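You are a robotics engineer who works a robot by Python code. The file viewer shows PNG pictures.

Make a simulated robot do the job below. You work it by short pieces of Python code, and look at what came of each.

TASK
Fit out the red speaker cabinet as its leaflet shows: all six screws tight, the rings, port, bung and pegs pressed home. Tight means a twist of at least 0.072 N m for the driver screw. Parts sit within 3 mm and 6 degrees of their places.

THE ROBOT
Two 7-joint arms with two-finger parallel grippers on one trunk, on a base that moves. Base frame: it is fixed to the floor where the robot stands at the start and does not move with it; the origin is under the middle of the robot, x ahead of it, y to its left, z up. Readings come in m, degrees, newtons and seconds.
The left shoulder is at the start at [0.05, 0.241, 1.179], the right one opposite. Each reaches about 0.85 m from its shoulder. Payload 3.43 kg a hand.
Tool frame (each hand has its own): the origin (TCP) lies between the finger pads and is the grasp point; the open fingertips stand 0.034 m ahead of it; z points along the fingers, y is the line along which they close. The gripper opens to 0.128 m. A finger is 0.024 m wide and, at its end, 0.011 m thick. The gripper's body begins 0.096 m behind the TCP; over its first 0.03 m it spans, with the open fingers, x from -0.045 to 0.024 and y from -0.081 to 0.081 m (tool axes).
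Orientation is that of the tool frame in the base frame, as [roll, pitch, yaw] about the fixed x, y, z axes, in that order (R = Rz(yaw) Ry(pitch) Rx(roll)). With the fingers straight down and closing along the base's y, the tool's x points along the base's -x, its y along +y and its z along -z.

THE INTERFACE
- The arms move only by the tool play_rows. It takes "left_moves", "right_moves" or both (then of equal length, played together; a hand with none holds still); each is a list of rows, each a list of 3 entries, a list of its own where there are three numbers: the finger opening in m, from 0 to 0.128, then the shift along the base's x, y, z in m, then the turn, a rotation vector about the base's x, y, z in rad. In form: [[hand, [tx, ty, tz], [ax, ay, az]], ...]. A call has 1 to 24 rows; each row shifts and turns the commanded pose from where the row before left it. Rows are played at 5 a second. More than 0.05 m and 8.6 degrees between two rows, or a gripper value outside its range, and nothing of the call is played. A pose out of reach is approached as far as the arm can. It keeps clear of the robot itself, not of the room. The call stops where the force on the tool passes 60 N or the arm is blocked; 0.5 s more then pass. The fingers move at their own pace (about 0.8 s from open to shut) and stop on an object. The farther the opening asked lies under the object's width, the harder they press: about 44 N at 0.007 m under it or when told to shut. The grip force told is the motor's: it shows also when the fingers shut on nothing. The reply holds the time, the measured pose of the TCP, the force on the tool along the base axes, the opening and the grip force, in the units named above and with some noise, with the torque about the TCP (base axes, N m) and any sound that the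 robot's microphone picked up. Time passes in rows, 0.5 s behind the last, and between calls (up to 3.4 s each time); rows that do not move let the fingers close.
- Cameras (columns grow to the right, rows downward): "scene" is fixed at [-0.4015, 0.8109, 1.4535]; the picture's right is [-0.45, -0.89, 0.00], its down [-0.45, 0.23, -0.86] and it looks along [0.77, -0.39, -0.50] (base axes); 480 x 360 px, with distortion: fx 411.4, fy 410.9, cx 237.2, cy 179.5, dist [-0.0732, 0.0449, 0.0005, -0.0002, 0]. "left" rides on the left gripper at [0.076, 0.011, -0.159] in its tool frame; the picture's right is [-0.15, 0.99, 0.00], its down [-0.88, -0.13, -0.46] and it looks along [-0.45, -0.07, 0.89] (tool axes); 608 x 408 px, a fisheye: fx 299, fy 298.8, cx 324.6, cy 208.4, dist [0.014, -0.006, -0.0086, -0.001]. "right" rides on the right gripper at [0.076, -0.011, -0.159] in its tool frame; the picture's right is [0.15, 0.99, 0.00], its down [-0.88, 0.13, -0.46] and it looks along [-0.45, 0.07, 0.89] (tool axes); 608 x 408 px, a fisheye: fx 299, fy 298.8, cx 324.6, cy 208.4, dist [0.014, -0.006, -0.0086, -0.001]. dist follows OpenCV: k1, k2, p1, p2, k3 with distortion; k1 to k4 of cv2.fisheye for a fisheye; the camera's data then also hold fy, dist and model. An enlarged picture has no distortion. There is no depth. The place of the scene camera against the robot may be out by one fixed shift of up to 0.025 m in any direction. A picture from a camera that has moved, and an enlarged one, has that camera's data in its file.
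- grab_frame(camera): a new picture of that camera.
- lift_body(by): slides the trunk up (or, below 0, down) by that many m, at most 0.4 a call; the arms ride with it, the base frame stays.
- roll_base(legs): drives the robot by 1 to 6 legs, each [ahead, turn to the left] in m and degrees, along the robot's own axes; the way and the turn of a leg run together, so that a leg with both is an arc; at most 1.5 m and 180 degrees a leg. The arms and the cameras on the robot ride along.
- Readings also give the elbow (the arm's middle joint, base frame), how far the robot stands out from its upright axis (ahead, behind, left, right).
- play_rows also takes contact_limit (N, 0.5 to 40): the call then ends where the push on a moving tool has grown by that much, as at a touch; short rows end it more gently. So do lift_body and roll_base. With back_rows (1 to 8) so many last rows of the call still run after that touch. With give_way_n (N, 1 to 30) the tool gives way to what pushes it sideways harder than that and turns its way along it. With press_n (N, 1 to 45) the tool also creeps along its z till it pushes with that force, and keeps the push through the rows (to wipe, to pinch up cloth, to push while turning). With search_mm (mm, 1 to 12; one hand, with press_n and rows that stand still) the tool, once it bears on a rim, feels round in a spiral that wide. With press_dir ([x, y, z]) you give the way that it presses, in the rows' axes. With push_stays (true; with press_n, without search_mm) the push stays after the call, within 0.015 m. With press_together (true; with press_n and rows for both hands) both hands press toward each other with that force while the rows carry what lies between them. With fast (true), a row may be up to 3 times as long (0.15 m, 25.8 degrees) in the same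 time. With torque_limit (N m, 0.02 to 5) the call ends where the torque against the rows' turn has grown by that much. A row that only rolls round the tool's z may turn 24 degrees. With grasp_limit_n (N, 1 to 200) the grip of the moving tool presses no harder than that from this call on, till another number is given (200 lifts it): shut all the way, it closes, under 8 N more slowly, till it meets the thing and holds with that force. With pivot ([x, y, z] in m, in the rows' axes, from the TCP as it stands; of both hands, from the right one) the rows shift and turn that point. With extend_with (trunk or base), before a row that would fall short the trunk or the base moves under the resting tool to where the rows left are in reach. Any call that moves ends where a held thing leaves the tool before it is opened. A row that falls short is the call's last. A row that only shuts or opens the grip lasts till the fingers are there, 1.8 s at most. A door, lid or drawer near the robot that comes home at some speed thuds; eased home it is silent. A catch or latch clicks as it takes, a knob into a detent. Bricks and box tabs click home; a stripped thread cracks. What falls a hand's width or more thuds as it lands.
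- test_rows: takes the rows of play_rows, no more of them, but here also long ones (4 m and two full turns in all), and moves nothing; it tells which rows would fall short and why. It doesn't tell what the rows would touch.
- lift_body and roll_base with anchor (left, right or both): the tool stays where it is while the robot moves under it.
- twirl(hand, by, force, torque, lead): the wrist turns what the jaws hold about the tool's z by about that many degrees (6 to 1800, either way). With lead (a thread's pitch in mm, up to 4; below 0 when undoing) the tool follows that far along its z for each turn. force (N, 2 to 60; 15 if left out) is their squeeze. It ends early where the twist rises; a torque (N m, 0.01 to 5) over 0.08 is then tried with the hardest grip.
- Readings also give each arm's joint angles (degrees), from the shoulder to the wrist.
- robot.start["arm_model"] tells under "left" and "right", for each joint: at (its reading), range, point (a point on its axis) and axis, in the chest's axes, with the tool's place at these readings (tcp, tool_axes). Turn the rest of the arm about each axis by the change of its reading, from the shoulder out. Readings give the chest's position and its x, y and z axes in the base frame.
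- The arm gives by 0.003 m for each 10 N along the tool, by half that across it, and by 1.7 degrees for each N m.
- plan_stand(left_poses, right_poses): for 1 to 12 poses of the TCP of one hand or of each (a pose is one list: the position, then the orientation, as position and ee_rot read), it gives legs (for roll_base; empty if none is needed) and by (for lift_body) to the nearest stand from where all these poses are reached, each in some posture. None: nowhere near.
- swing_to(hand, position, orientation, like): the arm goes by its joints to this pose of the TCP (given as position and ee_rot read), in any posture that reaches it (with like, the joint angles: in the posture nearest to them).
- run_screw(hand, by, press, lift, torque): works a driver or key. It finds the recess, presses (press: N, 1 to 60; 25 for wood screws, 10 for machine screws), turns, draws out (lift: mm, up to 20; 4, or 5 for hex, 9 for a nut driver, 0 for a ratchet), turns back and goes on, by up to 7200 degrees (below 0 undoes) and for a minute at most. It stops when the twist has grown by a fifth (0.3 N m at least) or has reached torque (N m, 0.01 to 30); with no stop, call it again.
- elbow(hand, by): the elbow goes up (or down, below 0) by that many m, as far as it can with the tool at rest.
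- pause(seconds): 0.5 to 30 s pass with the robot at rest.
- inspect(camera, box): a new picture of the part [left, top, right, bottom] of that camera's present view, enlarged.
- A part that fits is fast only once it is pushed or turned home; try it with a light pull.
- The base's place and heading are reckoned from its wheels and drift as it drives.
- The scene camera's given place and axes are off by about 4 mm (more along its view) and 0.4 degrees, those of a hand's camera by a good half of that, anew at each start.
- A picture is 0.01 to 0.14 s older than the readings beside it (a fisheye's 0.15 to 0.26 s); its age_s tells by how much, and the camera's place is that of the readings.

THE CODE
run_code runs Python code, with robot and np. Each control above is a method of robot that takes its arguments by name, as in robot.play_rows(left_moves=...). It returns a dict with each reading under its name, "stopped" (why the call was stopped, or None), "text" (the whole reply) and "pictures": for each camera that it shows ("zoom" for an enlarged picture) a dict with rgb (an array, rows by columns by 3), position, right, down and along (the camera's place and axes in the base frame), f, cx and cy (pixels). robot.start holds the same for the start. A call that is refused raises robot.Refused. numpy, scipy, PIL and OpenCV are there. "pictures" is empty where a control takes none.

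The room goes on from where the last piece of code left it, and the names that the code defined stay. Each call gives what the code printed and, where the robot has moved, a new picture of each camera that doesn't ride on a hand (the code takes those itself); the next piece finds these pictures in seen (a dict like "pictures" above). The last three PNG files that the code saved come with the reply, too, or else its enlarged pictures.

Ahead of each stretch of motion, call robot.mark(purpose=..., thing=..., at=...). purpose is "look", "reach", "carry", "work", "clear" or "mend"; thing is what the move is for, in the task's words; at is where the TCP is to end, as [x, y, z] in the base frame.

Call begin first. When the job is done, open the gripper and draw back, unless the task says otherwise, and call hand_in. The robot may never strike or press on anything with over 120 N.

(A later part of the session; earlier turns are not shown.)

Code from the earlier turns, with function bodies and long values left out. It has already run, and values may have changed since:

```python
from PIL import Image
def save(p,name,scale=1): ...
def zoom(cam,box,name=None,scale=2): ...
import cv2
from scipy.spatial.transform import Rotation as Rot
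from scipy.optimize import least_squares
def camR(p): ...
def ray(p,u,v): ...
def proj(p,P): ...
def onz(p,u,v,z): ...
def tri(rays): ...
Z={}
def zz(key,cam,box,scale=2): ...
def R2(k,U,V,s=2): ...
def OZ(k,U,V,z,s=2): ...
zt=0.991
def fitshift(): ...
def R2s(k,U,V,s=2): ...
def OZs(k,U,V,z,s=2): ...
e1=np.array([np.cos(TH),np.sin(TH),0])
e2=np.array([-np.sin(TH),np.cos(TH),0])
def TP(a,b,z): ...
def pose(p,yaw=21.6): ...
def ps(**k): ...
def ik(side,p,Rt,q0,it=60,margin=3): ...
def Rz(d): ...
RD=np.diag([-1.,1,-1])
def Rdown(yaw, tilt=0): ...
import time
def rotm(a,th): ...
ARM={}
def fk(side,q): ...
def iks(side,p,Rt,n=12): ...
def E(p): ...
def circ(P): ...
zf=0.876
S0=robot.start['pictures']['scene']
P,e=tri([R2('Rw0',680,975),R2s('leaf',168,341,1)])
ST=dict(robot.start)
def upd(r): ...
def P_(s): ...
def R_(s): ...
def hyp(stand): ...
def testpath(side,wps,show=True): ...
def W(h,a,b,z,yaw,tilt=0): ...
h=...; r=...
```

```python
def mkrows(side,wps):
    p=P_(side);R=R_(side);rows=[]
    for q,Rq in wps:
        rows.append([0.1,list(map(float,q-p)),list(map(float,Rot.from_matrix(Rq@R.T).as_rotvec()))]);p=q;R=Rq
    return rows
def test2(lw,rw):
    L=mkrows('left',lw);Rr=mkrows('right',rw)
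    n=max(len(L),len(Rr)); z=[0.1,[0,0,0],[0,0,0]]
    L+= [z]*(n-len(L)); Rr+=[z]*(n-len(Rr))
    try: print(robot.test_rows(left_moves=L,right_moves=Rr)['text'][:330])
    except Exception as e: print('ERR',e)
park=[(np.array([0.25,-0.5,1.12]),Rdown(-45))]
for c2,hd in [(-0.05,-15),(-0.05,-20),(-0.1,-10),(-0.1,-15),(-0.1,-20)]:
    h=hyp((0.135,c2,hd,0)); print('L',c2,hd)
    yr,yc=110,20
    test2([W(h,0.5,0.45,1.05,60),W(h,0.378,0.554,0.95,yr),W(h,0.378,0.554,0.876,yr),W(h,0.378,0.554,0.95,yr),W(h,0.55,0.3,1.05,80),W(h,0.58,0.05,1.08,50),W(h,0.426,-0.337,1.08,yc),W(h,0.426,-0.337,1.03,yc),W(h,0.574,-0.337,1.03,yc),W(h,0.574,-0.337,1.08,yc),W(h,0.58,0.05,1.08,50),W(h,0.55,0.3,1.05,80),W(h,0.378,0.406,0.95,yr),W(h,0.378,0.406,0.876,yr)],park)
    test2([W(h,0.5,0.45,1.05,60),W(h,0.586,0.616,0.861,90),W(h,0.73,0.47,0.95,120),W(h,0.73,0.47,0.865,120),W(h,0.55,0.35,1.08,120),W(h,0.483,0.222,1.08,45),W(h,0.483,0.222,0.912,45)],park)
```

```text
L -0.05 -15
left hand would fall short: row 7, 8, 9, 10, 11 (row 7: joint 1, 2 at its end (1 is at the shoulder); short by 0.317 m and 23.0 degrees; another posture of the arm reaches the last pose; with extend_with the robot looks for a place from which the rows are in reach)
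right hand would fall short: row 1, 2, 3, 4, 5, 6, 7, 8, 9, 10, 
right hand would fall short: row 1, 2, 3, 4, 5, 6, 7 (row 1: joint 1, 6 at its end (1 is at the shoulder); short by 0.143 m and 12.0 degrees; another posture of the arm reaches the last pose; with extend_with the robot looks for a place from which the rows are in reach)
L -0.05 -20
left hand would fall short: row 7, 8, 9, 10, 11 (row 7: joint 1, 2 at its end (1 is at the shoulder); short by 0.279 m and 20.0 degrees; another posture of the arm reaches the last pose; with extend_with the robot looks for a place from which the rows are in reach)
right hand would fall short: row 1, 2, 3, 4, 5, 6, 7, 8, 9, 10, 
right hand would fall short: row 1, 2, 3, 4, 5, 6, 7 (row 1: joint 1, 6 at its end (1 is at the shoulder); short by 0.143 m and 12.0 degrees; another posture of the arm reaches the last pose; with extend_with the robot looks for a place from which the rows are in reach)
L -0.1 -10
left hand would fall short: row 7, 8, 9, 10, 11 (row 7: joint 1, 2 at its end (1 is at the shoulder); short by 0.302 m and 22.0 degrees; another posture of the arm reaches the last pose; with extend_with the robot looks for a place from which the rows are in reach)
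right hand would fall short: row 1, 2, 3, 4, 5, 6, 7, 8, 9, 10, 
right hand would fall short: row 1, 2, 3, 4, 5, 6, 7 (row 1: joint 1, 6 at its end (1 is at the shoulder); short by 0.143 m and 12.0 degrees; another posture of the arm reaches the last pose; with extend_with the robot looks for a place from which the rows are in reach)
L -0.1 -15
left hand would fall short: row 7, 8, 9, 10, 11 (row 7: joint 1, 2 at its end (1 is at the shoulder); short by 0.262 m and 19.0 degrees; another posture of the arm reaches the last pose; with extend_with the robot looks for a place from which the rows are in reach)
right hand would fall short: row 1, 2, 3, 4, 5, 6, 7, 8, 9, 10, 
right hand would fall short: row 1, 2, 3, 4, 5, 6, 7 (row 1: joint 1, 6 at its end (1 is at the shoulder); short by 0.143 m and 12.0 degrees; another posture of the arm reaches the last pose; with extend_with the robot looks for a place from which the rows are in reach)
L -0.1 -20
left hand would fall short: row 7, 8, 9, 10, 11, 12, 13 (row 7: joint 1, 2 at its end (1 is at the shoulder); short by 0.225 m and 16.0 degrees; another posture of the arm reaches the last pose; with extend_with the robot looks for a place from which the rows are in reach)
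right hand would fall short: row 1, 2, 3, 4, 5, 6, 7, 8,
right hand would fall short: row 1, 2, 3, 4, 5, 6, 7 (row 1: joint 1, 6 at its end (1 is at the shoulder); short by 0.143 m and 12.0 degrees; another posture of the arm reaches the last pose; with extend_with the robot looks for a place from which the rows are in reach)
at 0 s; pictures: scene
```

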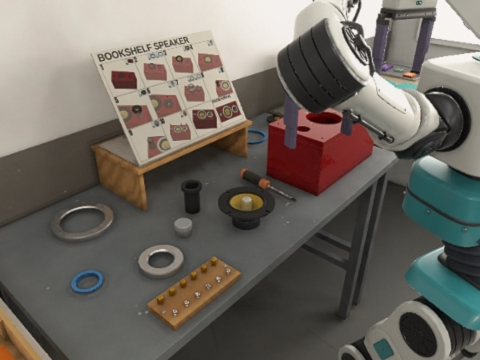

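```python
import warnings; warnings.filterwarnings('ignore')
def Ry(d): return Rot.from_euler('y',d,degrees=True).as_matrix()
def Rx(d): return Rot.from_euler('x',d,degrees=True).as_matrix()
def wrap(a): return (np.asarray(a)+180)%360-180
def aik(side,p,Rt,n=72,margin=2,branch=None):
    sg=1 if side=='left' else -1
    S=np.array([0.05,sg*0.2412,0]); Wp=p-0.236*Rt[:,2]; d=Wp-S; D=np.linalg.norm(d)
    a=np.array([0.02,0,-0.31]); b=np.array([-0.02,0,-0.30]); la,lb=np.linalg.norm(a),np.linalg.norm(b)
    c=(D*D-la*la-lb*lb)/(2*la*lb)
    if abs(c)>1: return []
    q4=np.degrees(np.arccos(c)+np.arctan2(.02,.31)+np.arctan2(.02,.30))
    v=a+Ry(-q4)@b
    R0=Rot.align_vectors([d/D],[v/np.linalg.norm(v)])[0]
    Rs=Rot.from_rotvec(np.outer(np.linspace(0,2*np.pi,n,endpoint=False),d/D))*R0
    eu=Rs.as_euler('YXZ',degrees=True); el=Rs.apply(a)+S
    Rw=(Rs*Rot.from_matrix(Ry(-q4))).inv()*Rot.from_matrix(Rt@RD.T); ew=Rw.as_euler('ZYZ',degrees=True)
    rng=ARM[side]['rng']; out=[]
    for i in range(n):
        for s in (eu[i],np.array([eu[i,0]+180,180-eu[i,1],eu[i,2]+180])):
            for w in (ew[i],np.array([ew[i,0]+180,-ew[i,1],ew[i,2]+180])):
                q=wrap(np.array([-s[0],sg*s[1],sg*s[2],q4,sg*w[0],-w[1],sg*w[2]]))
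                if branch and q[5]*branch<0: continue
                if (q>rng[:,0]+margin).all() and (q<rng[:,1]-margin).all(): out.append((q,el[i]))
    return out
o=aik('left',fk('left',ARM['left']['at'])[0],fk('left',ARM['left']['at'])[1]); print(min(np.abs(q-ARM['left']['at']).max() for q,e in o))
o=aik('right',fk('right',ARM['right']['at'])[0],fk('right',ARM['right']['at'])[1]); print(min(np.abs(q-ARM['right']['at']).max() for q,e in o))
def chest(h,a,b,z,yaw,tilt=0):
    p,R=W(h,a,b,z,yaw,tilt); return p-np.array([0,0,1.179]),R
ref=np.array([90,40,-90,90,-90,90,0]); wt=np.array([1,0,1,0,.5,1,0])
T={'sgask':(0.586,0.616,0.861,110),'sgaskup':(0.586,0.616,1.0,110),'s6':(0.378,0.554,0.876,120),'s6up':(0.378,0.554,1.05,120),'s1':(0.378,0.406,0.876,120),'s1up':(0.378,0.406,1.05,120),'woof':(0.483,0.222,0.912,60),'woofup':(0.483,0.222,1.1,60),'ring':(0.73,0.47,0.865,120),'port':(0.622,0.276,0.925,90),'wh':(0.501,-0.16,1.03,30),'whN':(0.438,-0.16,1.03,30),'th':(0.465,-0.294,1.03,30),'pn':(0.428,-0.337,1.03,30),'pnup':(0.428,-0.337,1.08,30),'pf':(0.574,-0.337,1.03,30),'pl':(0.428,-0.027,1.03,30)}
for st in [(0.135,-0.07,-15,0),(0.12,-0.07,-22,0.0)]:
    h=hyp(st); print(st)
    for k,t in T.items():
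        o=aik('left',*chest(h,*t),branch=1)
        if not o: print(k,'none'); continue
        q,e=min(o,key=lambda x:(((x[0]-ref)*wt)**2).sum()); print(k,len(o),np.round(q),np.round(e,2))
```

```text
0.05642317078196868
1.1639805933904626
(0.135, -0.07, -15, 0)
sgask 66 [ 100.   88. -124.   43.  -72.   74. -103.] [ 0.08  0.55 -0.01]
sgaskup 73 [  15.   91.   -2.   44.  -99.  100. -101.] [0.07 0.55 0.01]
s6 43 [  97.  135. -103.   98.  -96.   83.  -81.] [-0.15  0.47 -0.03]
s6up 20 [ 81. 134. -70.  96. -82. 103. -81.] [-0.15  0.48  0.04]
s1 39 [  91.  140. -105.  130. -100.   79.  -54.] [-0.18  0.45 -0.01]
s1up 13 [ 86. 139. -66. 127. -74. 105. -54.] [-0.17  0.46  0.02]
woof 27 [ 87.  99. -95. 139. -96.  85. -65.] [ 0.02  0.55 -0.  ]
woofup 12 [ 28. 123.  -8. 130. -53.  88. -76.] [-0.01  0.5   0.15]
ring 51 [ 81.  68. -95.  41. -82.  79. -73.] [ 0.18  0.52 -0.02]
port 42 [ 95.  86. -98. 106. -91.  86. -54.] [0.09 0.55 0.  ]
wh 21 [ 98.  15. -83. 103. -80.  97. -46.] [0.35 0.3  0.05]
whN 23 [ 98.  12. -81. 112. -78.  97. -34.] [0.35 0.29 0.05]
th 18 [100. -10. -85.  77. -81.  96. -47.] [0.35 0.17 0.05]
pn 7 [100. -20. -83.  68. -82.  96. -46.] [0.33 0.12 0.05]
pnup 6 [108. -21. -82.  64. -75.  98. -48.] [0.32 0.11 0.09]
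pf none
pl 22 [104.  38. -82. 135. -71.  93. -36.] [0.3  0.42 0.06]
(0.12, -0.07, -22, 0.0)
sgask 87 [  80.   95. -108.   39.  -67.   74. -107.] [ 0.04  0.55 -0.  ]
sgaskup 81 [  97.   97.  -78.   41. -105.  102. -106.] [0.03 0.55 0.  ]
s6 35 [  98.  143. -101.   95.  -97.   85.  -85.] [-0.18  0.44 -0.04]
s6up 15 [ 80. 142. -72.  93. -82. 101. -85.] [-0.18  0.45  0.04]
s1 36 [  64.  144. -102.  128.  -89.   56.  -57.] [-0.17  0.44  0.1 ]
s1up 10 [101.  25.  68. 125.  72.  98. 169.] [0.32 0.39 0.06]
woof 38 [  94.  111. -101.  140.  -97.   86.  -68.] [-0.04  0.54 -0.01]
woofup 14 [ 74. 105. -40. 131. -62. 113. -64.] [-0.01  0.54  0.03]
ring 50 [ 79.  77. -94.  41. -80.  78. -75.] [ 0.14  0.54 -0.02]
port 48 [  97.   96. -100.  108.  -92.   88.  -56.] [ 0.04  0.55 -0.  ]
wh 19 [101.  25. -86. 108. -78.  95. -45.] [0.33 0.35 0.06]
whN 22 [101.  21. -84. 116. -76.  94. -32.] [0.34 0.33 0.06]
th 21 [100.  -1. -85.  83. -81.  96. -44.] [0.35 0.22 0.05]
pn 18 [100. -11. -85.  75. -82.  96. -42.] [0.35 0.16 0.05]
pnup 18 [105. -12. -81.  71. -78. 100. -43.] [0.34 0.16 0.08]
pf 21 [100. -11. -88.  47. -83.  96. -70.] [0.35 0.16 0.05]
pl 22 [101.  47. -79. 139. -71.  97. -34.] [0.27 0.45 0.05]
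at 0 s; pictures: none, as the robot has not moved
```

```python
def margin(side,p,R):
    o=aik(side,p,R,n=48,branch=1,margin=0)
    rng=ARM[side]['rng'];best=-99;bq=None
    for q,e in o:
        if not(60<q[0]<135 and q[2]<-30): continue
        m=np.minimum(q-rng[:,0],rng[:,1]-q)[:6]; m[3]=min(144-q[3]+5,(q[3]-22))
        if m.min()>best: best=m.min();bq=q
    return best,bq
keys=['sgask','s6','s1','woof','ring','th','pn','pf','pl']
res=[]
t=time.time()
for c1 in [0.07,0.1,0.13]:
    for c2 in [-0.1,-0.07,-0.04,-0.01]:
        for hd in [-14,-18,-22,-26,-30]:
            h=hyp((c1,c2,hd,0)); ms=[margin('left',*chest(h,*T[k]))[0] for k in keys]
            res.append((min(ms),c1,c2,hd,np.round(ms)))
res.sort(key=lambda x:-x[0])
for r in res[:10]: print(r)
print(time.time()-t)
```

```text
(np.float64(5.975735857046857), 0.1, -0.07, -22, array([ 7., 13.,  6., 12.,  6., 23., 13., 11., 13.]))
(np.float64(5.4870514830120385), 0.13, -0.07, -18, array([10., 13.,  8.,  9., 20., 17.,  7.,  5., 12.]))
(np.float64(0.6186647674972505), 0.13, -0.07, -22, array([20.,  9.,  1.,  7., 24., 22., 12., 13.,  9.]))
(np.float64(0.5109538759892303), 0.1, -0.07, -26, array([ 7.,  8.,  1., 11., 11., 28., 19., 19., 10.]))
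(np.float64(0.06998029317787768), 0.1, -0.04, -26, array([25.,  6.,  0.,  8., 23., 22., 13.,  9., 14.]))
(np.float64(-3.51589804899632), 0.13, -0.1, -18, array([-4., 16.,  7., 11.,  7., 22., 13., 14.,  8.]))
(np.float64(-3.6614047936747625), 0.1, -0.07, -18, array([ 6., 17., 13., 15., -4., 18.,  8.,  1., 16.]))
(np.float64(-8.604798212013549), 0.13, -0.1, -14, array([-9., 21., 13., 13., -4., 18.,  8.,  7., 11.]))
(-99, 0.07, -0.1, -14, array([-99.,  29.,  24.,  25., -99.,  18.,   9., -99.,  21.]))
(-99, 0.07, -0.1, -18, array([-99.,  24.,  17.,  23., -99.,  24.,  15.,   7.,  18.]))
1.7788021564483643
at 0 s; pictures: none, as the robot has not moved
```

```python
robot.mark(purpose='reach',thing='large gasket ring',at=[0.821,0.12,0.862])
r=upd(robot.roll_base(legs=[[0,-8.5],[0.143,0],[0,52]]))
print(r['text'])
L=robot.grab_frame(camera='left')['pictures']['left']; Rr=robot.grab_frame(camera='right')['pictures']['right']
save(L,'L.png',1.5); save(Rr,'R.png',1.5)
```

```text
time: 4.4
left_position: [0.0713, 0.345, 1.1375]
left_ee_rot: [180.0, 0.1, -135.5]
left_ft_force: [-0.2, -0.3, 0.0]
left_moment: [0.0, 0.0, 0.02]
left_opening: 0.1281
left_grip_force: 0.0
left_joint angles: [32.6, 121.0, 8.2, 137.4, -40.0, 96.2, -136.7]
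left_elbow: [-0.2234, 0.326, 1.3224]
right_position: [0.3535, 0.2003, 1.214]
right_ee_rot: [180.0, -0.1, -135.6]
right_ft_force: [0.9, 0.7, 1.0]
right_moment: [0.0, 0.01, 0.0]
right_opening: 0.1279
right_grip_force: 0.0
right_joint angles: [118.2, 7.9, -68.2, 92.8, -58.5, 111.3, -83.5]
right_elbow: [0.5585, 0.0136, 1.3322]
trunk travel left (down, up): [-0.35, 0.051]
robot x, y, heading: [0.1432, -0.0185, 44.5]
stands out: [0.382, 0.28, 0.58, 0.326]
chest position: [0.1438, -0.0216, 1.1783]
chest axes: [[0.7143, 0.6999, 0.0], [-0.6999, 0.7143, 0.0002], [0.0002, -0.0001, 1.0]]
at 4 s; pictures: scene, L.png, R.png
```

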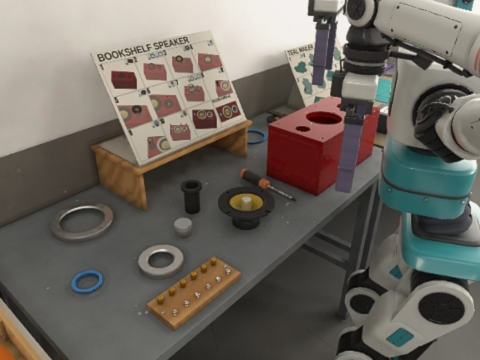

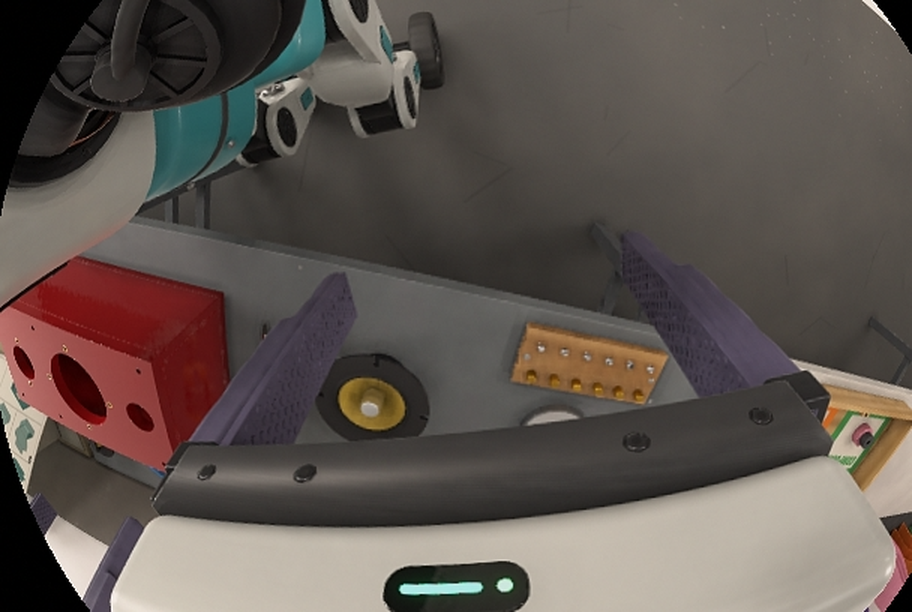

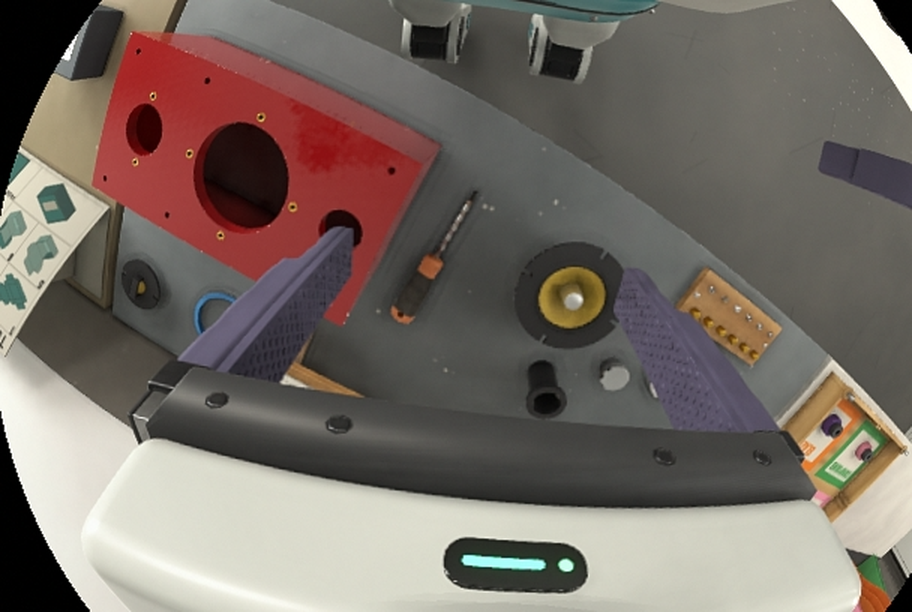

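```python
from scipy.ndimage import map_coordinates, gaussian_filter, gaussian_filter1d
from PIL import ImageDraw
FULL={}
def full(cam):
    r=robot.grab_frame(camera=cam); FULL[cam]=r['pictures'][cam]; return FULL[cam]
def shot(cam,P,half,refresh=False):
    if refresh or cam not in FULL: full(cam)
    f=FULL[cam]; P=np.asarray(P,float)
    pts=[P+half*np.array([np.cos(a),np.sin(a),0]) for a in np.linspace(0,2*np.pi,12,endpoint=False)]
    uv=proj(f,pts); c=(uv.min(0)+uv.max(0))/2; hw=max((uv.max(0)-uv.min(0)).max()/2,30 if cam!='scene' else 25)
    Hh,Ww=f['rgb'].shape[:2]
    box=[max(0,c[0]-hw),max(0,c[1]-hw),min(Ww,c[0]+hw),min(Hh,c[1]+hw)]
    z=dict(zoom(cam,box)); z['cam']=cam
    if cam!='scene': z['tp']=P_(cam); z['tR']=R_(cam)
    return z
def pj(p,P):
    P=np.asarray(P,float); q=(P-np.array(p['position']))@np.linalg.inv(camR(p)).T
    return np.stack([p['f']*q[...,0]/q[...,2]+p['cx'],p['f']*q[...,1]/q[...,2]+p['cy']],-1)
def samp(p,uv):
    im=np.asarray(p['rgb'],float)
    return np.stack([map_coordinates(im[...,c],[uv[...,1],uv[...,0]],order=1,cval=np.nan) for c in range(3)],-1)
def rect(p,C,half,n=600):
    g=np.linspace(-half,half,n); P=np.asarray(C)+(-g[:,None,None])*e1+(-g[None,:,None])*e2
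    return np.nan_to_num(samp(p,pj(p,P))).astype(np.uint8)
def edgepts(p,C,r,w,ang=None,n=72,sign=0,chan=None,smooth=1.0):
    C=np.asarray(C,float); a=np.radians(np.linspace(0,360,n,endpoint=False) if ang is None else ang)
    pxs=np.linalg.norm(C-p['position'])/p['f']
    rr=np.arange(r-w,r+w,pxs/3); dirs=np.c_[np.cos(a),np.sin(a),0*a]
    P=C+dirs[:,None,:]*rr[None,:,None]; I=samp(p,pj(p,P))
    ok=~np.isnan(I).any((1,2)); I=np.nan_to_num(I)
    if chan is not None: G=gaussian_filter1d(I@np.array(chan,float),3*smooth,axis=1,order=1,mode='nearest'); G=G*sign if sign else np.abs(G)
    else: G=np.linalg.norm(gaussian_filter1d(I,3*smooth,axis=1,order=1,mode='nearest'),axis=2)
    k=np.clip(G.argmax(1),1,len(rr)-2); i=np.arange(len(a))
    y0,y1,y2=G[i,k-1],G[i,k],G[i,k+1]; dk=np.clip(0.5*(y0-y2)/(y0-2*y1+y2-1e-9),-1,1)
    re=rr[k]+dk*pxs/3; ok&=(G.argmax(1)>0)&(G.argmax(1)<len(rr)-1)
    return (C+dirs*re[:,None])[ok],y1[ok]
def cfit(p,C,r,w,fixr=False,it=3,ming=0.0,**k):
    C=np.array(C,float)
    for i in range(it):
        Q,g=edgepts(p,C,r,w,**k); m=g>max(ming,0.25*np.median(g)); Q=Q[m]
        f=lambda x:(np.hypot(Q[:,0]-x[0],Q[:,1]-x[1])-(r if fixr else x[2]))*1000
        s=least_squares(f,[C[0],C[1],r],loss='cauchy',f_scale=0.15 if i else 0.5,x_scale=1e-3)
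        C[:2]=s.x[:2]; r=r if fixr else s.x[2]; w=max(w*0.6,0.0008)
    res=f(s.x); return C,r,float(np.median(np.abs(res))),float((np.abs(res)<0.3).mean()),Q
def draw(p,circles=(),pts=(),scale=1,name=None):
    im=Image.fromarray(np.asarray(p['rgb']).astype(np.uint8)).resize((int(p['rgb'].shape[1]*scale),int(p['rgb'].shape[0]*scale)),Image.LANCZOS); d=ImageDraw.Draw(im)
    for C,r in circles:
        a=np.linspace(0,2*np.pi,60); uv=(pj(p,np.asarray(C)+r*np.c_[np.cos(a),np.sin(a),0*a])+.5)*scale-.5
        for u,v in uv: d.ellipse([u-.8,v-.8,u+.8,v+.8],fill=(0,255,0))
    for P in pts:
        u,v=(pj(p,np.asarray(P))+.5)*scale-.5; d.line([u-4,v,u+4,v],fill=(0,255,255)); d.line([u,v-4,u,v+4],fill=(0,255,255))
    if name: im.save(name)
    return im
def sheet(ims,name,cols=None,size=None):
    ims=[Image.fromarray(i) if isinstance(i,np.ndarray) else i for i in ims]
    if size: ims=[i.resize((size,int(size*i.height/i.width)),Image.LANCZOS) for i in ims]
    cols=cols or len(ims); w=max(i.width for i in ims); hh=max(i.height for i in ims); rows=-(-len(ims)//cols)
    o=Image.new('RGB',(w*cols,hh*rows))
    for k,i in enumerate(ims): o.paste(i,((k%cols)*w,(k//cols)*hh))
    o.save(name)
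full('left');full('right');full('scene')
Cc=TP(0.501,-0.182,0.991)
a=shot('right',Cc,0.2); b=shot('left',Cc,0.2)
sheet([rect(a,Cc,0.2),rect(b,Cc,0.2)],'a.png')
c=shot('right',TP(0.81,-0.29,0.84),0.2); save(c,'b.png',2)
```

```text
at 4 s; pictures: a.png, b.png
```

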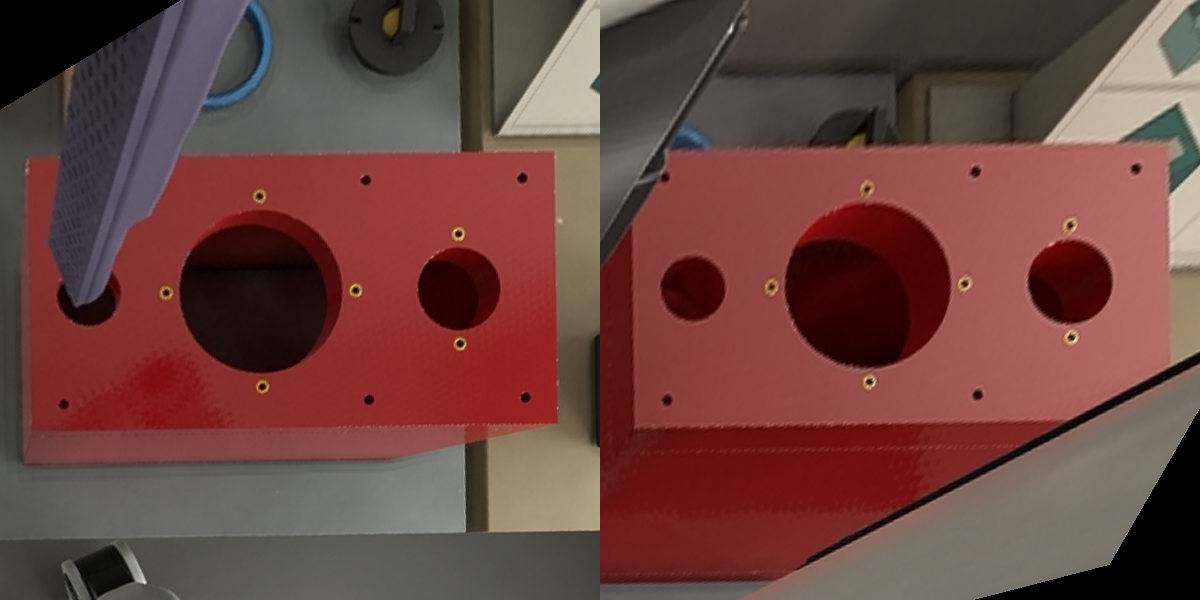

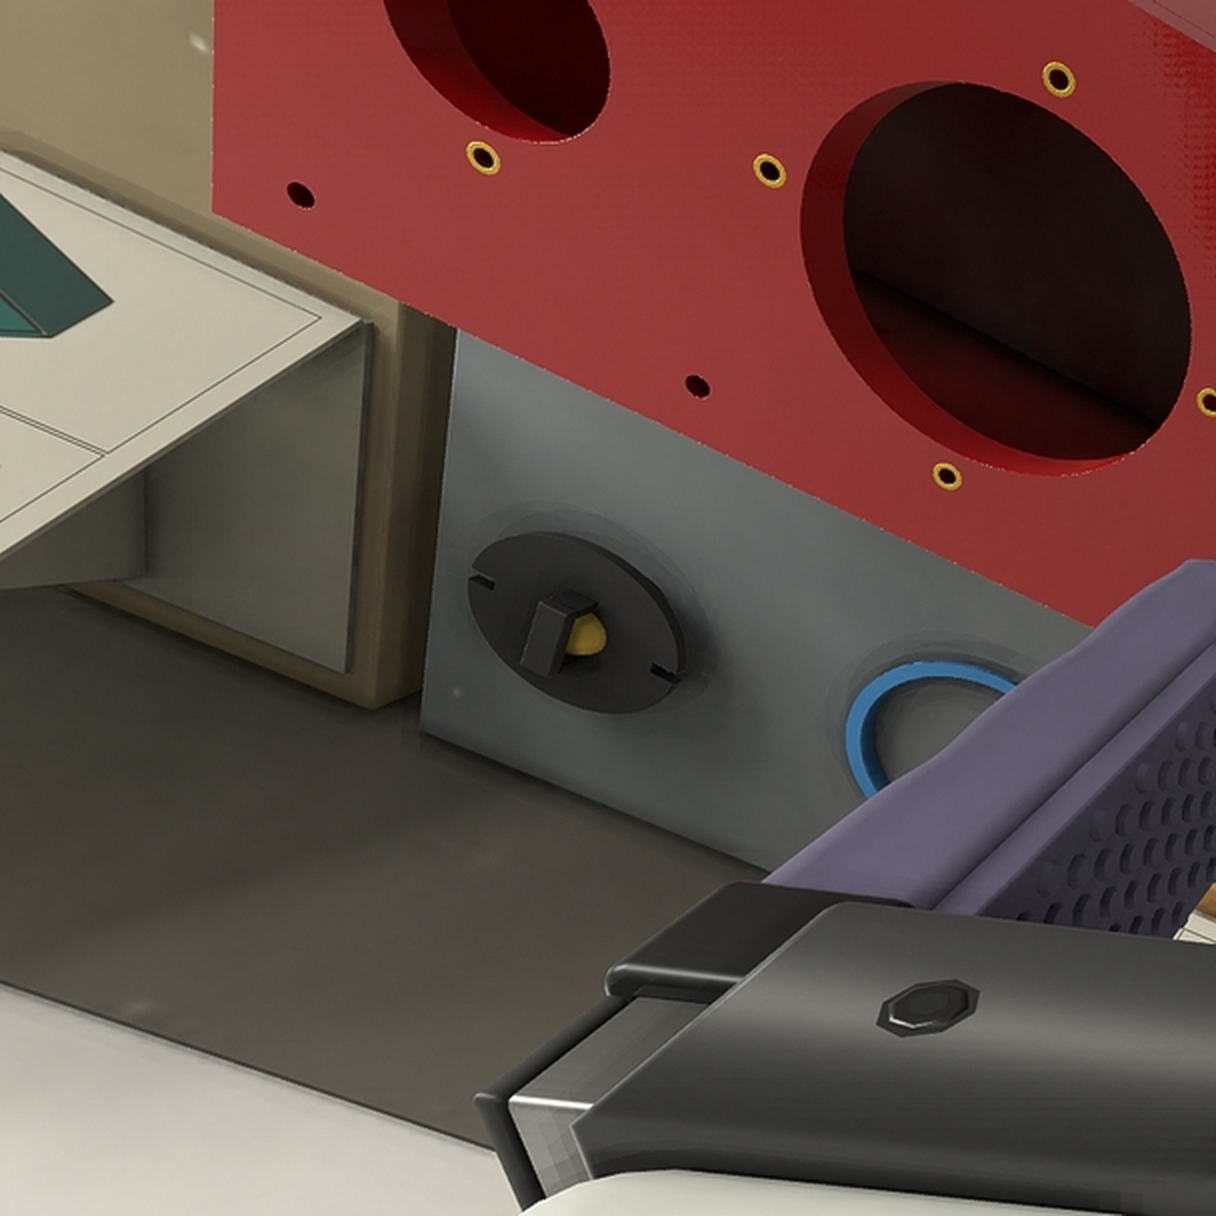

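```python
r=robot.grab_frame(camera='right'); print(r['text'], r.keys()); print(r['pictures']['right']['position'],a['position'])
LAY=np.array([0.063,0.0365,-0.1327,0.0735,0.132,-0.0707,-0.175,0.115])
def layout(l):
    rw,rt,vt,up,v1,v2,v3,vp=l
    return dict(wN=(-rw,0),wF=(rw,0),wL=(0,rw),wR=(0,-rw),tN=(-rt,vt),tF=(rt,vt),p1N=(-up,v1),p1F=(up,v1),p2N=(-up,v2),p2F=(up,v2),p3N=(-up,v3),p3F=(up,v3),port=(0,vp),W=(0,0),T=(0,vt))
STAND=1
CAB={1:np.r_[TP(0.5063,-0.1563,0.991),22.4]}
def cab(name,st=None,dz=0,c=None,l=None):
    c=CAB[STAND if st is None else st] if c is None else c; u,v=layout(LAY if l is None else l)[name] if isinstance(name,str) else name
    cs,sn=np.cos(np.radians(c[3])),np.sin(np.radians(c[3]))
    return np.array([c[0]+cs*u-sn*v,c[1]+sn*u+cs*v,c[2]+dz])
def findhole(p,P,kind,search=0.008):
    n=161; half=search+0.008; im=rect(p,P,half,n).astype(float); res=2*half/(n-1)
    g=np.arange(-30,31)*res; rr=np.hypot(g[:,None],g[None,:])
    k=np.where(rr<0.0022,-1.0/(rr<0.0022).sum(),0)+np.where((rr>0.003)&(rr<0.0045),1.0/((rr>0.003)&(rr<0.0045)).sum(),0) if kind=='ins' else np.where(rr<0.0028,-1.0/(rr<0.0028).sum(),0)+np.where((rr>0.0036)&(rr<0.0055),1.0/((rr>0.0036)&(rr<0.0055)).sum(),0)
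    ch=im[...,0]+im[...,1]-im[...,2] if kind=='ins' else im[...,0]
    s=cv2.filter2D(ch,-1,k); gg=np.linspace(-half,half,n); s[np.hypot(gg[:,None],gg[None,:])>search]=-99
    i,j=np.unravel_index(s.argmax(),s.shape); C=P-gg[i]*e1-gg[j]*e2
    if kind=='ins': out=cfit(p,C,0.0044,0.0012,chan=[0,1,-0.5],sign=-1)
    else: out=cfit(p,C,0.0031,0.0012,chan=[1,0,0],sign=1)
    return out[:4]+(s.max(),)
OBS=[]; VIEWS=[]
def observe(cam,names,search=0.008,show=None,add=True,verbose=True,dP=np.zeros(3)):
    f=full(cam); v=dict(cam=cam,st=STAND,pos=np.array(f['position']),R=Rot.from_matrix(camR(f)).as_matrix(),t=ST['time']); ims=[];new=[]
    for nme in names:
        P=cab(nme)+dP; Pn=tonom(cam,f,P); uv=proj(f,Pn)
        if not(15<uv[0]<f['rgb'].shape[1]-15 and 15<uv[1]<f['rgb'].shape[0]-15): continue
        try:
            p=corr(shot(cam,Pn,search+0.012)); C,rad,res,fr,sc=findhole(p,P,'ins' if nme[0] in 'wt' else 'peg',search)
        except Exception as ex:
            if verbose: print(nme,'fail',ex)
            continue
        good=sc>25 and fr>0.7 and abs(rad-(0.0044 if nme[0] in 'wt' else 0.0031))<0.0007
        if verbose: print(nme,np.round(E(C-P)[:2]*1000,1),'r %.2f res %.2f fr %.2f sc %.0f'%(rad*1000,res,fr,sc),good)
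        if good:
            q=np.linalg.inv(camR(p))@(C-p['position']); new.append((nme,q/np.linalg.norm(q)))
        ims.append(draw(p,[(C,rad)],scale=0.5))
    if add and new:
        VIEWS.append(v); OBS.extend([(len(VIEWS)-1,n_,d) for n_,d in new])
    if show and ims: sheet(ims,show,cols=4)
    return new
CAL={'left':np.zeros(6),'right':np.zeros(6),'scene':np.zeros(6)}
def corr(p,cam=None):
    x=CAL[cam or p['cam']]; R0=Rot.from_matrix(camR(p)).as_matrix(); R1=R0@Rot.from_rotvec(x[3:]).as_matrix(); q=dict(p)
    q['position']=np.array(p['position'])+R0@x[:3]; q['right'],q['down'],q['along']=R1.T; return q
def tonom(cam,f,P):
    g=corr(f,cam); return np.array(f['position'])+camR(f)@camR(g).T@(P-g['position'])
allf=['wN','wF','wL','wR','tN','tF','p1N','p1F','p2N','p2F','p3N','p3F']
observe('right',allf,show='a.png'); observe('left',allf,show='b.png',search=0.012);
```

```text
taken dict_keys(['stopped', 'text', 'taken', 'pictures'])
[0.3089 0.1386 1.3736] [0.3089 0.1386 1.3736]
wN [0.  0.8] r 4.15 res 0.02 fr 1.00 sc 224 True
wF [1.  0.8] r 4.15 res 0.02 fr 1.00 sc 235 True
wL [0.5 1.2] r 4.14 res 0.02 fr 1.00 sc 248 True
wR [0.5 0.5] r 4.15 res 0.02 fr 1.00 sc 245 True
tN [0.3 1. ] r 4.17 res 0.02 fr 1.00 sc 204 True
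tF [0.7 1.1] r 4.18 res 0.03 fr 1.00 sc 221 True
p1N [0.5 1.5] r 3.34 res 0.02 fr 1.00 sc 83 True
p1F [-7.1  3.1] r 3.05 res 0.25 fr 0.56 sc 24 False
p2N [0.6 0.4] r 3.33 res 0.02 fr 1.00 sc 98 True
p2F [0.4 0.4] r 3.33 res 0.03 fr 1.00 sc 113 True
p3N [ 0.6 -0. ] r 3.12 res 0.03 fr 1.00 sc 109 True
p3F [0.2 0.1] r 3.29 res 0.02 fr 1.00 sc 124 True
wN [ 3.5 -4. ] r 4.26 res 0.04 fr 1.00 sc 222 True
wF [ 6.6 -4.3] r 4.22 res 0.03 fr 1.00 sc 197 True
wL [ 4.7 -2.7] r 4.25 res 0.03 fr 1.00 sc 227 True
wR [ 5.2 -5.8] r 4.24 res 0.04 fr 1.00 sc 220 True
tF [ 6. -7.] r 4.18 res nan fr nan sc 133 False
p1N [ 3.3 -0.9] r 3.38 res 0.03 fr 1.00 sc 103 True
p1F [ 5.4 -1.1] r 3.36 res 0.04 fr 0.89 sc 78 True
p2N [ 4.1 -5.7] r 3.38 res 0.04 fr 1.00 sc 125 True
p2F [ 6.3 -6.2] r 3.29 res 0.05 fr 1.00 sc 116 True
p3F [ 6.2 -9. ] r 2.91 res nan fr nan sc 111 False
at 4 s; pictures: a.png, b.png
```

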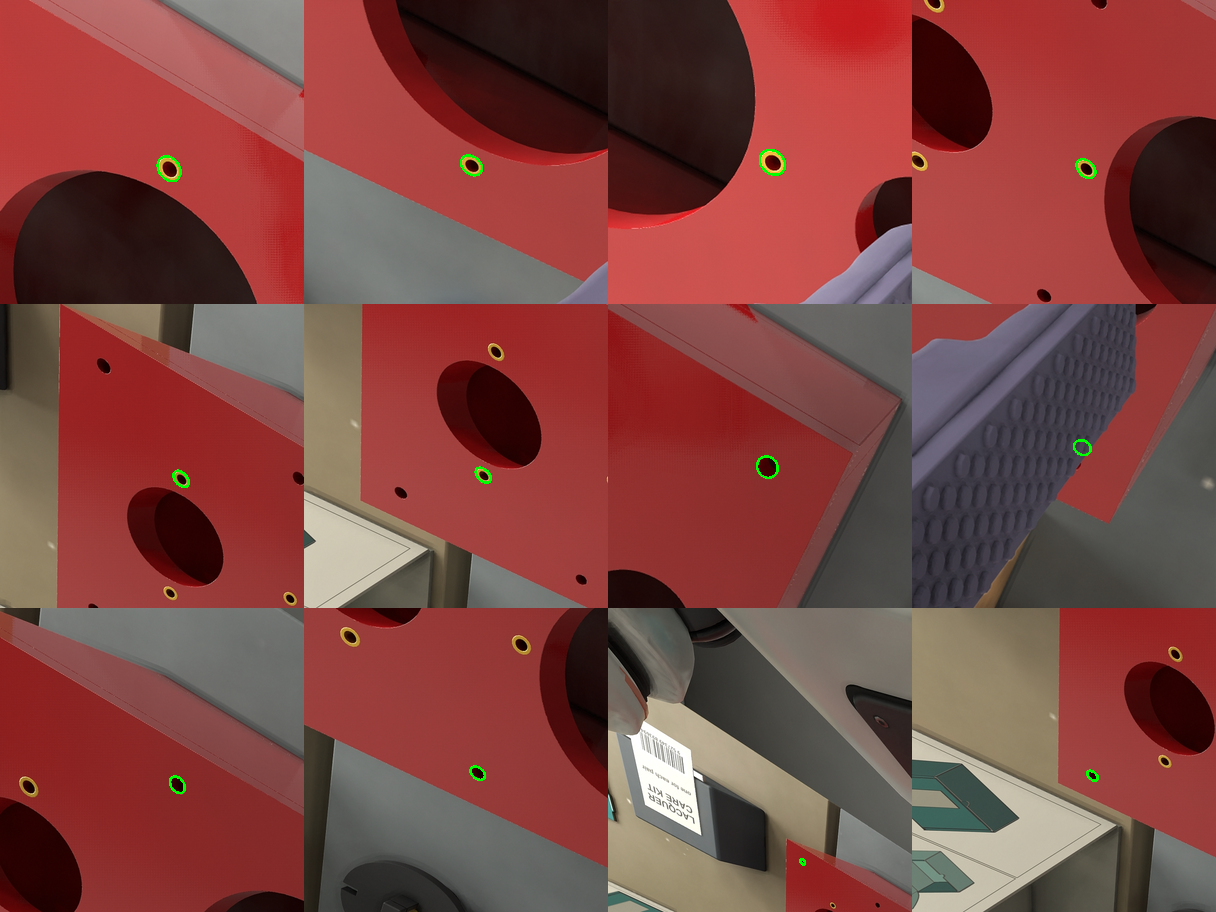

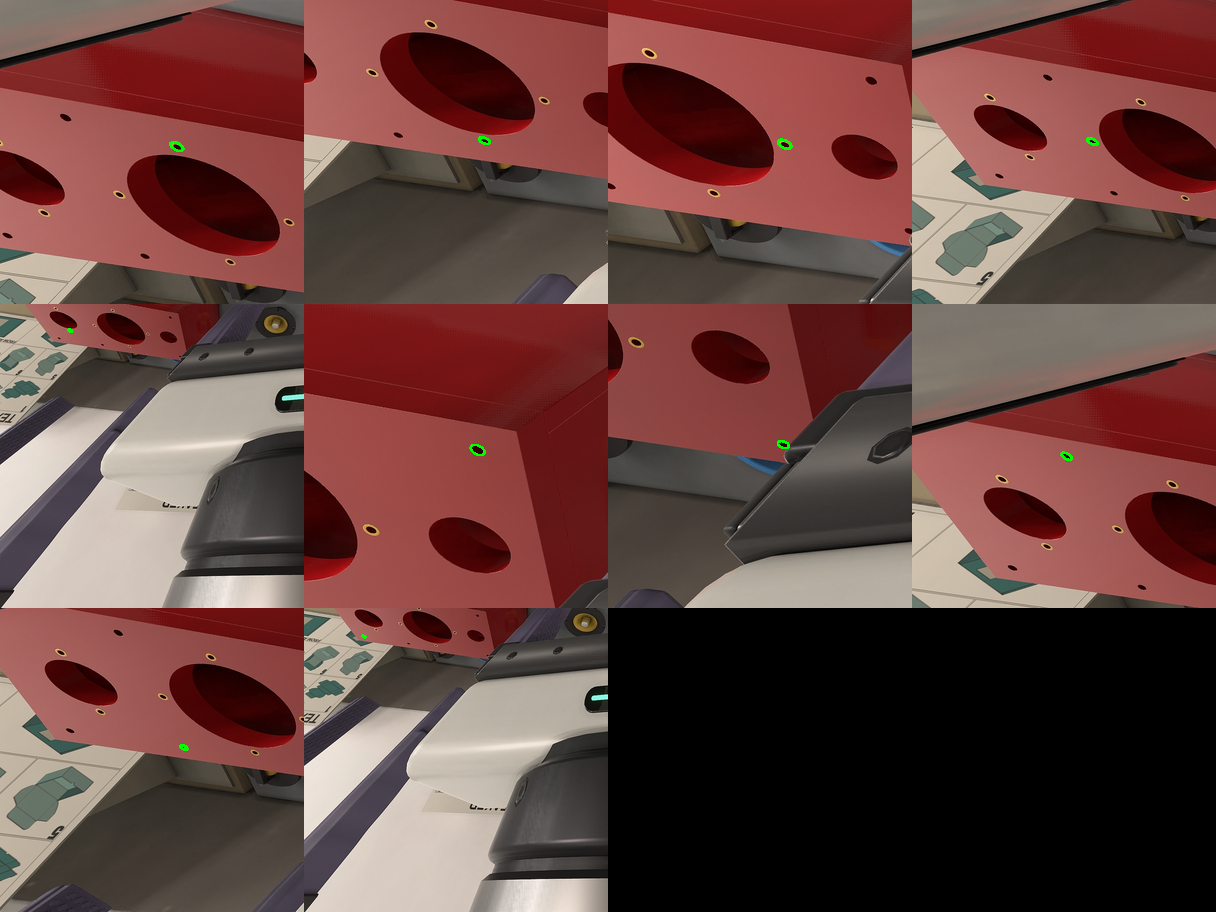

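```python
VN={}; EXTRA=[]
def BA(verbose=True,sv=0.0005,sr=0.07):
    global LAY
    sts=sorted({v['st'] for v in VIEWS}); nv=len(VIEWS); cams=['left','right','scene']
    x0=np.r_[LAY*1000,np.concatenate([np.r_[CAL[c][:3]*1000,CAL[c][3:]*1000] for c in cams]),np.concatenate([np.r_[CAB[s][:2]*1000,CAB[s][3]] for s in sts]),CAB[sts[-1]][2]*1000,np.concatenate([VN.get(i,np.zeros(6))*1000 for i in range(nv)])]
    byv={}
    for i,n_,d in OBS: byv.setdefault(i,[]).append((n_,d))
    def un(x):
        l=x[:8]/1000; cal={c:x[8+6*i:14+6*i]/1000 for i,c in enumerate(cams)}; k=26; z=x[k+3*len(sts)]/1000
        cb={s:np.r_[x[k+3*i:k+3*i+2]/1000,z,x[k+3*i+2]] for i,s in enumerate(sts)}; vn=x[k+3*len(sts)+1:].reshape(-1,6)/1000
        return l,cal,cb,vn
    def f(x,parts=False):
        l,cal,cb,vn=un(x); lay=layout(l); ro=[]
        Rc={c:Rot.from_rotvec(cal[c][3:]).as_matrix() for c in cams}; Rv=Rot.from_rotvec(vn[:,3:]).as_matrix()
        for i,ob in byv.items():
            v=VIEWS[i]; c=cb[v['st']]; uv=np.array([lay[n_] for n_,d in ob]); cs,sn=np.cos(np.radians(c[3])),np.sin(np.radians(c[3]))
            P=np.c_[c[0]+cs*uv[:,0]-sn*uv[:,1],c[1]+sn*uv[:,0]+cs*uv[:,1],np.full(len(uv),c[2])]
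            pos=v['pos']+v['R']@cal[v['cam']][:3]+vn[i,:3]; Rm=Rv[i]@v['R']@Rc[v['cam']]
            q=(P-pos)@Rm; q/=np.linalg.norm(q,axis=1)[:,None]; ro.append(((q-np.array([d for n_,d in ob]))/0.0003).ravel())
        ro=np.concatenate(ro); pr=[cal['left'][:3]/0.002,cal['left'][3:]/0.004,cal['right'][:3]/0.002,cal['right'][3:]/0.004,cal['scene'][:3]/0.015,cal['scene'][3:]/0.007,(vn[:,:3]/sv).ravel(),(vn[:,3:]/np.radians(sr)).ravel(),(l-LAY)/0.01]
        for e in EXTRA: pr.append(np.atleast_1d(e(l,cal,cb,vn)))
        if parts: return ro
        return np.r_[ro,np.concatenate(pr)]
    s=least_squares(f,x0,loss='soft_l1',f_scale=3); l,cal,cb,vn=un(s.x); LAY=l; CAL.update(cal); CAB.update(cb)
    for i in range(nv): VN[i]=vn[i]
    if verbose:
        sd=np.sqrt(np.diag(np.linalg.pinv(s.jac.T@s.jac))); ro=f(s.x,True)
        print('rms obs',np.sqrt((ro**2).mean()).round(2),'max',np.abs(ro).max().round(1),'lay',np.round(l*1000,2))
        for i,c in enumerate(cams[:2]): print(c,np.round(cal[c]*1000,2),'sd',np.round(sd[8+6*i:14+6*i],2))
        print('cab',cb[sts[-1]],'sd',np.round(sd[26+3*len(sts)-3:27+3*len(sts)],2))
        print('view noise',np.round(vn[-4:]*1000,2))
BA()
a=corr(shot('right',TP(0.815,-0.19,0.832),0.08)); b=corr(shot('right',TP(0.82,-0.365,0.845),0.06))
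sheet([rect(a,TP(0.815,-0.19,0.832),0.08),rect(b,TP(0.82,-0.365,0.845),0.06)],'a.png')
Z['c']=corr(c)
for n,(U,V,z) in dict(nb_BL=(372,322,0.825),nb_back=(350,673,0.825),tabcorner=(422,735,0.822),tabedge=(455,330,0.822),nb_edge=(0,560,1.0)).items(): print(n,E(OZ('c',U,V,z)))
save(shot('scene',TP(0.8,-0.55,1.05),0.25),'b.png',2)
```

```text
rms obs 0.17 max 0.5 lay [  63.91   37.   -133.71   73.94  133.82  -71.74 -177.53  115.  ]
left [-0.53 -0.71  0.89  1.4   2.65  1.34] sd [1.9  1.68 1.56 1.7  1.94 2.63]
right [ 0.44  0.84 -0.82  1.58 -1.95 -0.33] sd [1.95 1.61 1.57 2.17 2.28 2.68]
cab [ 0.5301  0.0407  0.9898 22.4244] sd [3.51 2.45 0.17 3.29]
view noise [[-0.01  0.03  0.07 -0.22 -0.05 -0.05]
 [ 0.01 -0.03 -0.07  0.14  0.26  0.  ]]
nb_BL [ 0.7302 -0.4546  0.825 ]
nb_back [ 0.9192 -0.4515  0.825 ]
tabcorner [ 0.942  -0.4212  0.822 ]
tabedge [ 0.7176 -0.4266  0.822 ]
nb_edge [ 0.7473 -0.3997  1.    ]
at 4 s; pictures: a.png, b.png
```

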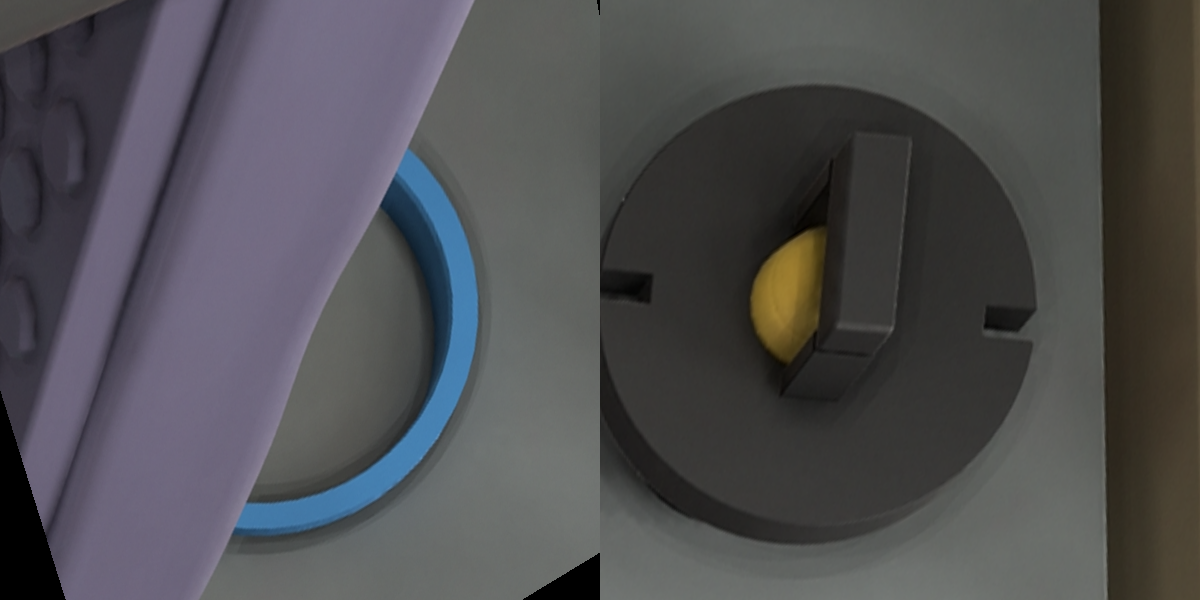

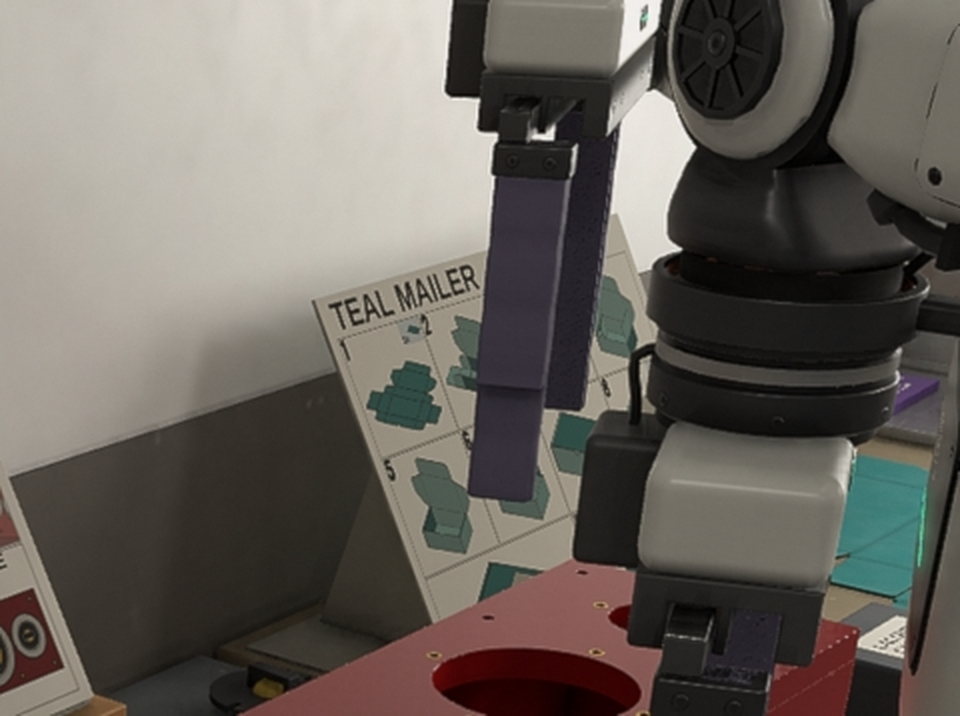

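```python
TH=np.radians(22.4); e1=np.array([np.cos(TH),np.sin(TH),0]); e2=np.array([-np.sin(TH),np.cos(TH),0]); YAW0=22.4
OPEN={'left':0.128,'right':0.128}
def RT(yaw,tilt=0): return Rdown(YAW0+yaw,tilt)
def yawof(s): x=-R_(s)[:,0]; return float(wrap(np.degrees(np.arctan2(x[1],x[0]))-YAW0))
def plan(side,pts,yaw=None,Rend=None,op=None,step=0.045,astep=8.0,blend=0.06,n=None,opspan=(0.0,0.7),rspan=(0,1),ease=True,p0=None):
    """smooth rows through pts; yaw = end yaw (table frame), reached by turning the signed amount dyaw if a tuple"""
    p0=P_(side) if p0 is None else p0; R0=R_(side); P=[p0]+[np.array(p,float) for p in pts]; dense=[P[0]]
    for i in range(1,len(P)-1):
        a=P[i]-P[i-1]; b=P[i+1]-P[i]; la,lb=np.linalg.norm(a),np.linalg.norm(b)
        A=P[i]-a/la*min(blend,la*(0.5 if i>1 else 0.7)); B=P[i]+b/lb*min(blend,lb*(0.5 if i<len(P)-2 else 0.7))
        for t in np.linspace(0,1,12): dense.append((1-t)**2*A+2*t*(1-t)*P[i]+t*t*B)
    dense.append(P[-1]); dense=np.array(dense); s=np.r_[0,np.cumsum(np.linalg.norm(np.diff(dense,axis=0),axis=1))]; Ltot=s[-1]
    if yaw is not None:
        y0=yawof(side); dy=yaw[0] if isinstance(yaw,tuple) else float(wrap(yaw-y0)); Rend=RT(y0+dy) if Rend is None else Rend
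    else: dy=0.0
    rv=np.zeros(3) if Rend is None else Rot.from_matrix(Rz(-dy)@Rend@R0.T).as_rotvec()
    N=n or 1
    while True:
        w=np.ones(N)
        if ease and N>=4: w[0]=0.55; w[-1]=0.35; w[-2]=0.75
        elif ease and N>=2: w[-1]=0.6
        f=np.r_[0,np.cumsum(w)]/w.sum(); g=np.clip((f-rspan[0])/(rspan[1]-rspan[0]),0,1)
        Q=np.stack([np.interp(f*Ltot,s,dense[:,k]) for k in range(3)],1)
        Rs=[Rz(dy*x)@Rot.from_rotvec(rv*x).as_matrix() for x in g]
        dr=[Rot.from_matrix(Rs[i+1]@Rs[i].T).as_rotvec() for i in range(N)]; dp=np.diff(Q,axis=0)
        if np.linalg.norm(dp,axis=1).max()<=step and np.degrees(np.linalg.norm(dr,axis=1).max())<=astep: break
        N+=1
    o0=OPEN[side]; o1=o0 if op is None else op
    return [[float(o1 if f[i+1]>opspan[0] else o0),[float(x) for x in dp[i]],[float(x) for x in dr[i]]] for i in range(N)]
def brief(r,side=None):
    out=['t %.1f'%r['time']]
    for s in ([side] if side else ['left','right']):
        out.append('%s E %s yaw %.1f rot %s F %s M %s open %.4f grip %.1f q %s'%(s,np.round(E(P_(s)),4),yawof(s),np.round(ST[s+'_ee_rot'][:2],1),ST[s+'_ft_force'],ST[s+'_moment'],ST[s+'_opening'],ST[s+'_grip_force'],np.round(ST[s+'_joint angles']).astype(int)))
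    known=('time','left_','right_','trunk travel','robot x','stands out','chest ')
    out+=[l for l in r['text'].split('\n') if not l.startswith(known) or 'mean' in l]
    if r.get('stopped'): out.append('STOPPED: %s'%r['stopped'])
    print(' | '.join(out))
def play(side,rows,quiet=False,**k):
    for i in range(0,len(rows),24):
        r=upd(robot.play_rows(**{side+'_moves':rows[i:i+24]},**k)); OPEN[side]=rows[i:i+24][-1][0]; FULL.clear()
        if r.get('stopped') or 'short' in r['text']: break
    if not quiet: brief(r,side)
    return r
def check(side,rows):
    ok=True
    if len(rows)>24:
        k=-(-len(rows)//24); rr=[]
        for i in range(0,len(rows),k):
            Rm=Rot.identity()
            for x in rows[i:i+k]: Rm=Rot.from_rotvec(x[2])*Rm
            rr.append([rows[i][0],list(map(float,np.sum([x[1] for x in rows[i:i+k]],0))),list(map(float,Rm.as_rotvec()))])
        rows=rr
    t=robot.test_rows(**{side+'_moves':rows})['text']
    if 'every row is in reach' not in t: print('CHECK:',t); return False
    return True
def go(side,pts,kw={},**k):
    rows=plan(side,pts,**k)
    if not check(side,rows): raise RuntimeError('not in reach')
    return play(side,rows,**kw)
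def mark(purpose,thing,at): robot.mark(purpose=purpose,thing=thing,at=[float(x) for x in at])
G,rad,res,fr,Q=cfit(a,np.r_[OZ('c',960,760,0.832)[:2],0.832]*0+np.array([0.8235,0.1385,0.832]),0.0595,0.006,ang=np.arange(-160,-20,2.)+22,chan=[-1,0,1],sign=-1)
print(G,E(G),rad,res,fr)
rows=plan('right',[TP(0.62,G@e2,1.13),G+[0,0,0.2],G+[0,0,0.1]],yaw=-5)
print(len(rows),check('right',rows+[[0.128,[0,0,-0.073],[0,0,0]]]))
draw(a,[(G,rad)],name='a.png');
```

```text
[0.8204 0.1345 0.832 ] [ 0.8098 -0.1883  0.832 ] 0.060535218994246257 0.08426191015313556 0.9827586206896551
16 True
at 4 s; pictures: scene, a.png
```

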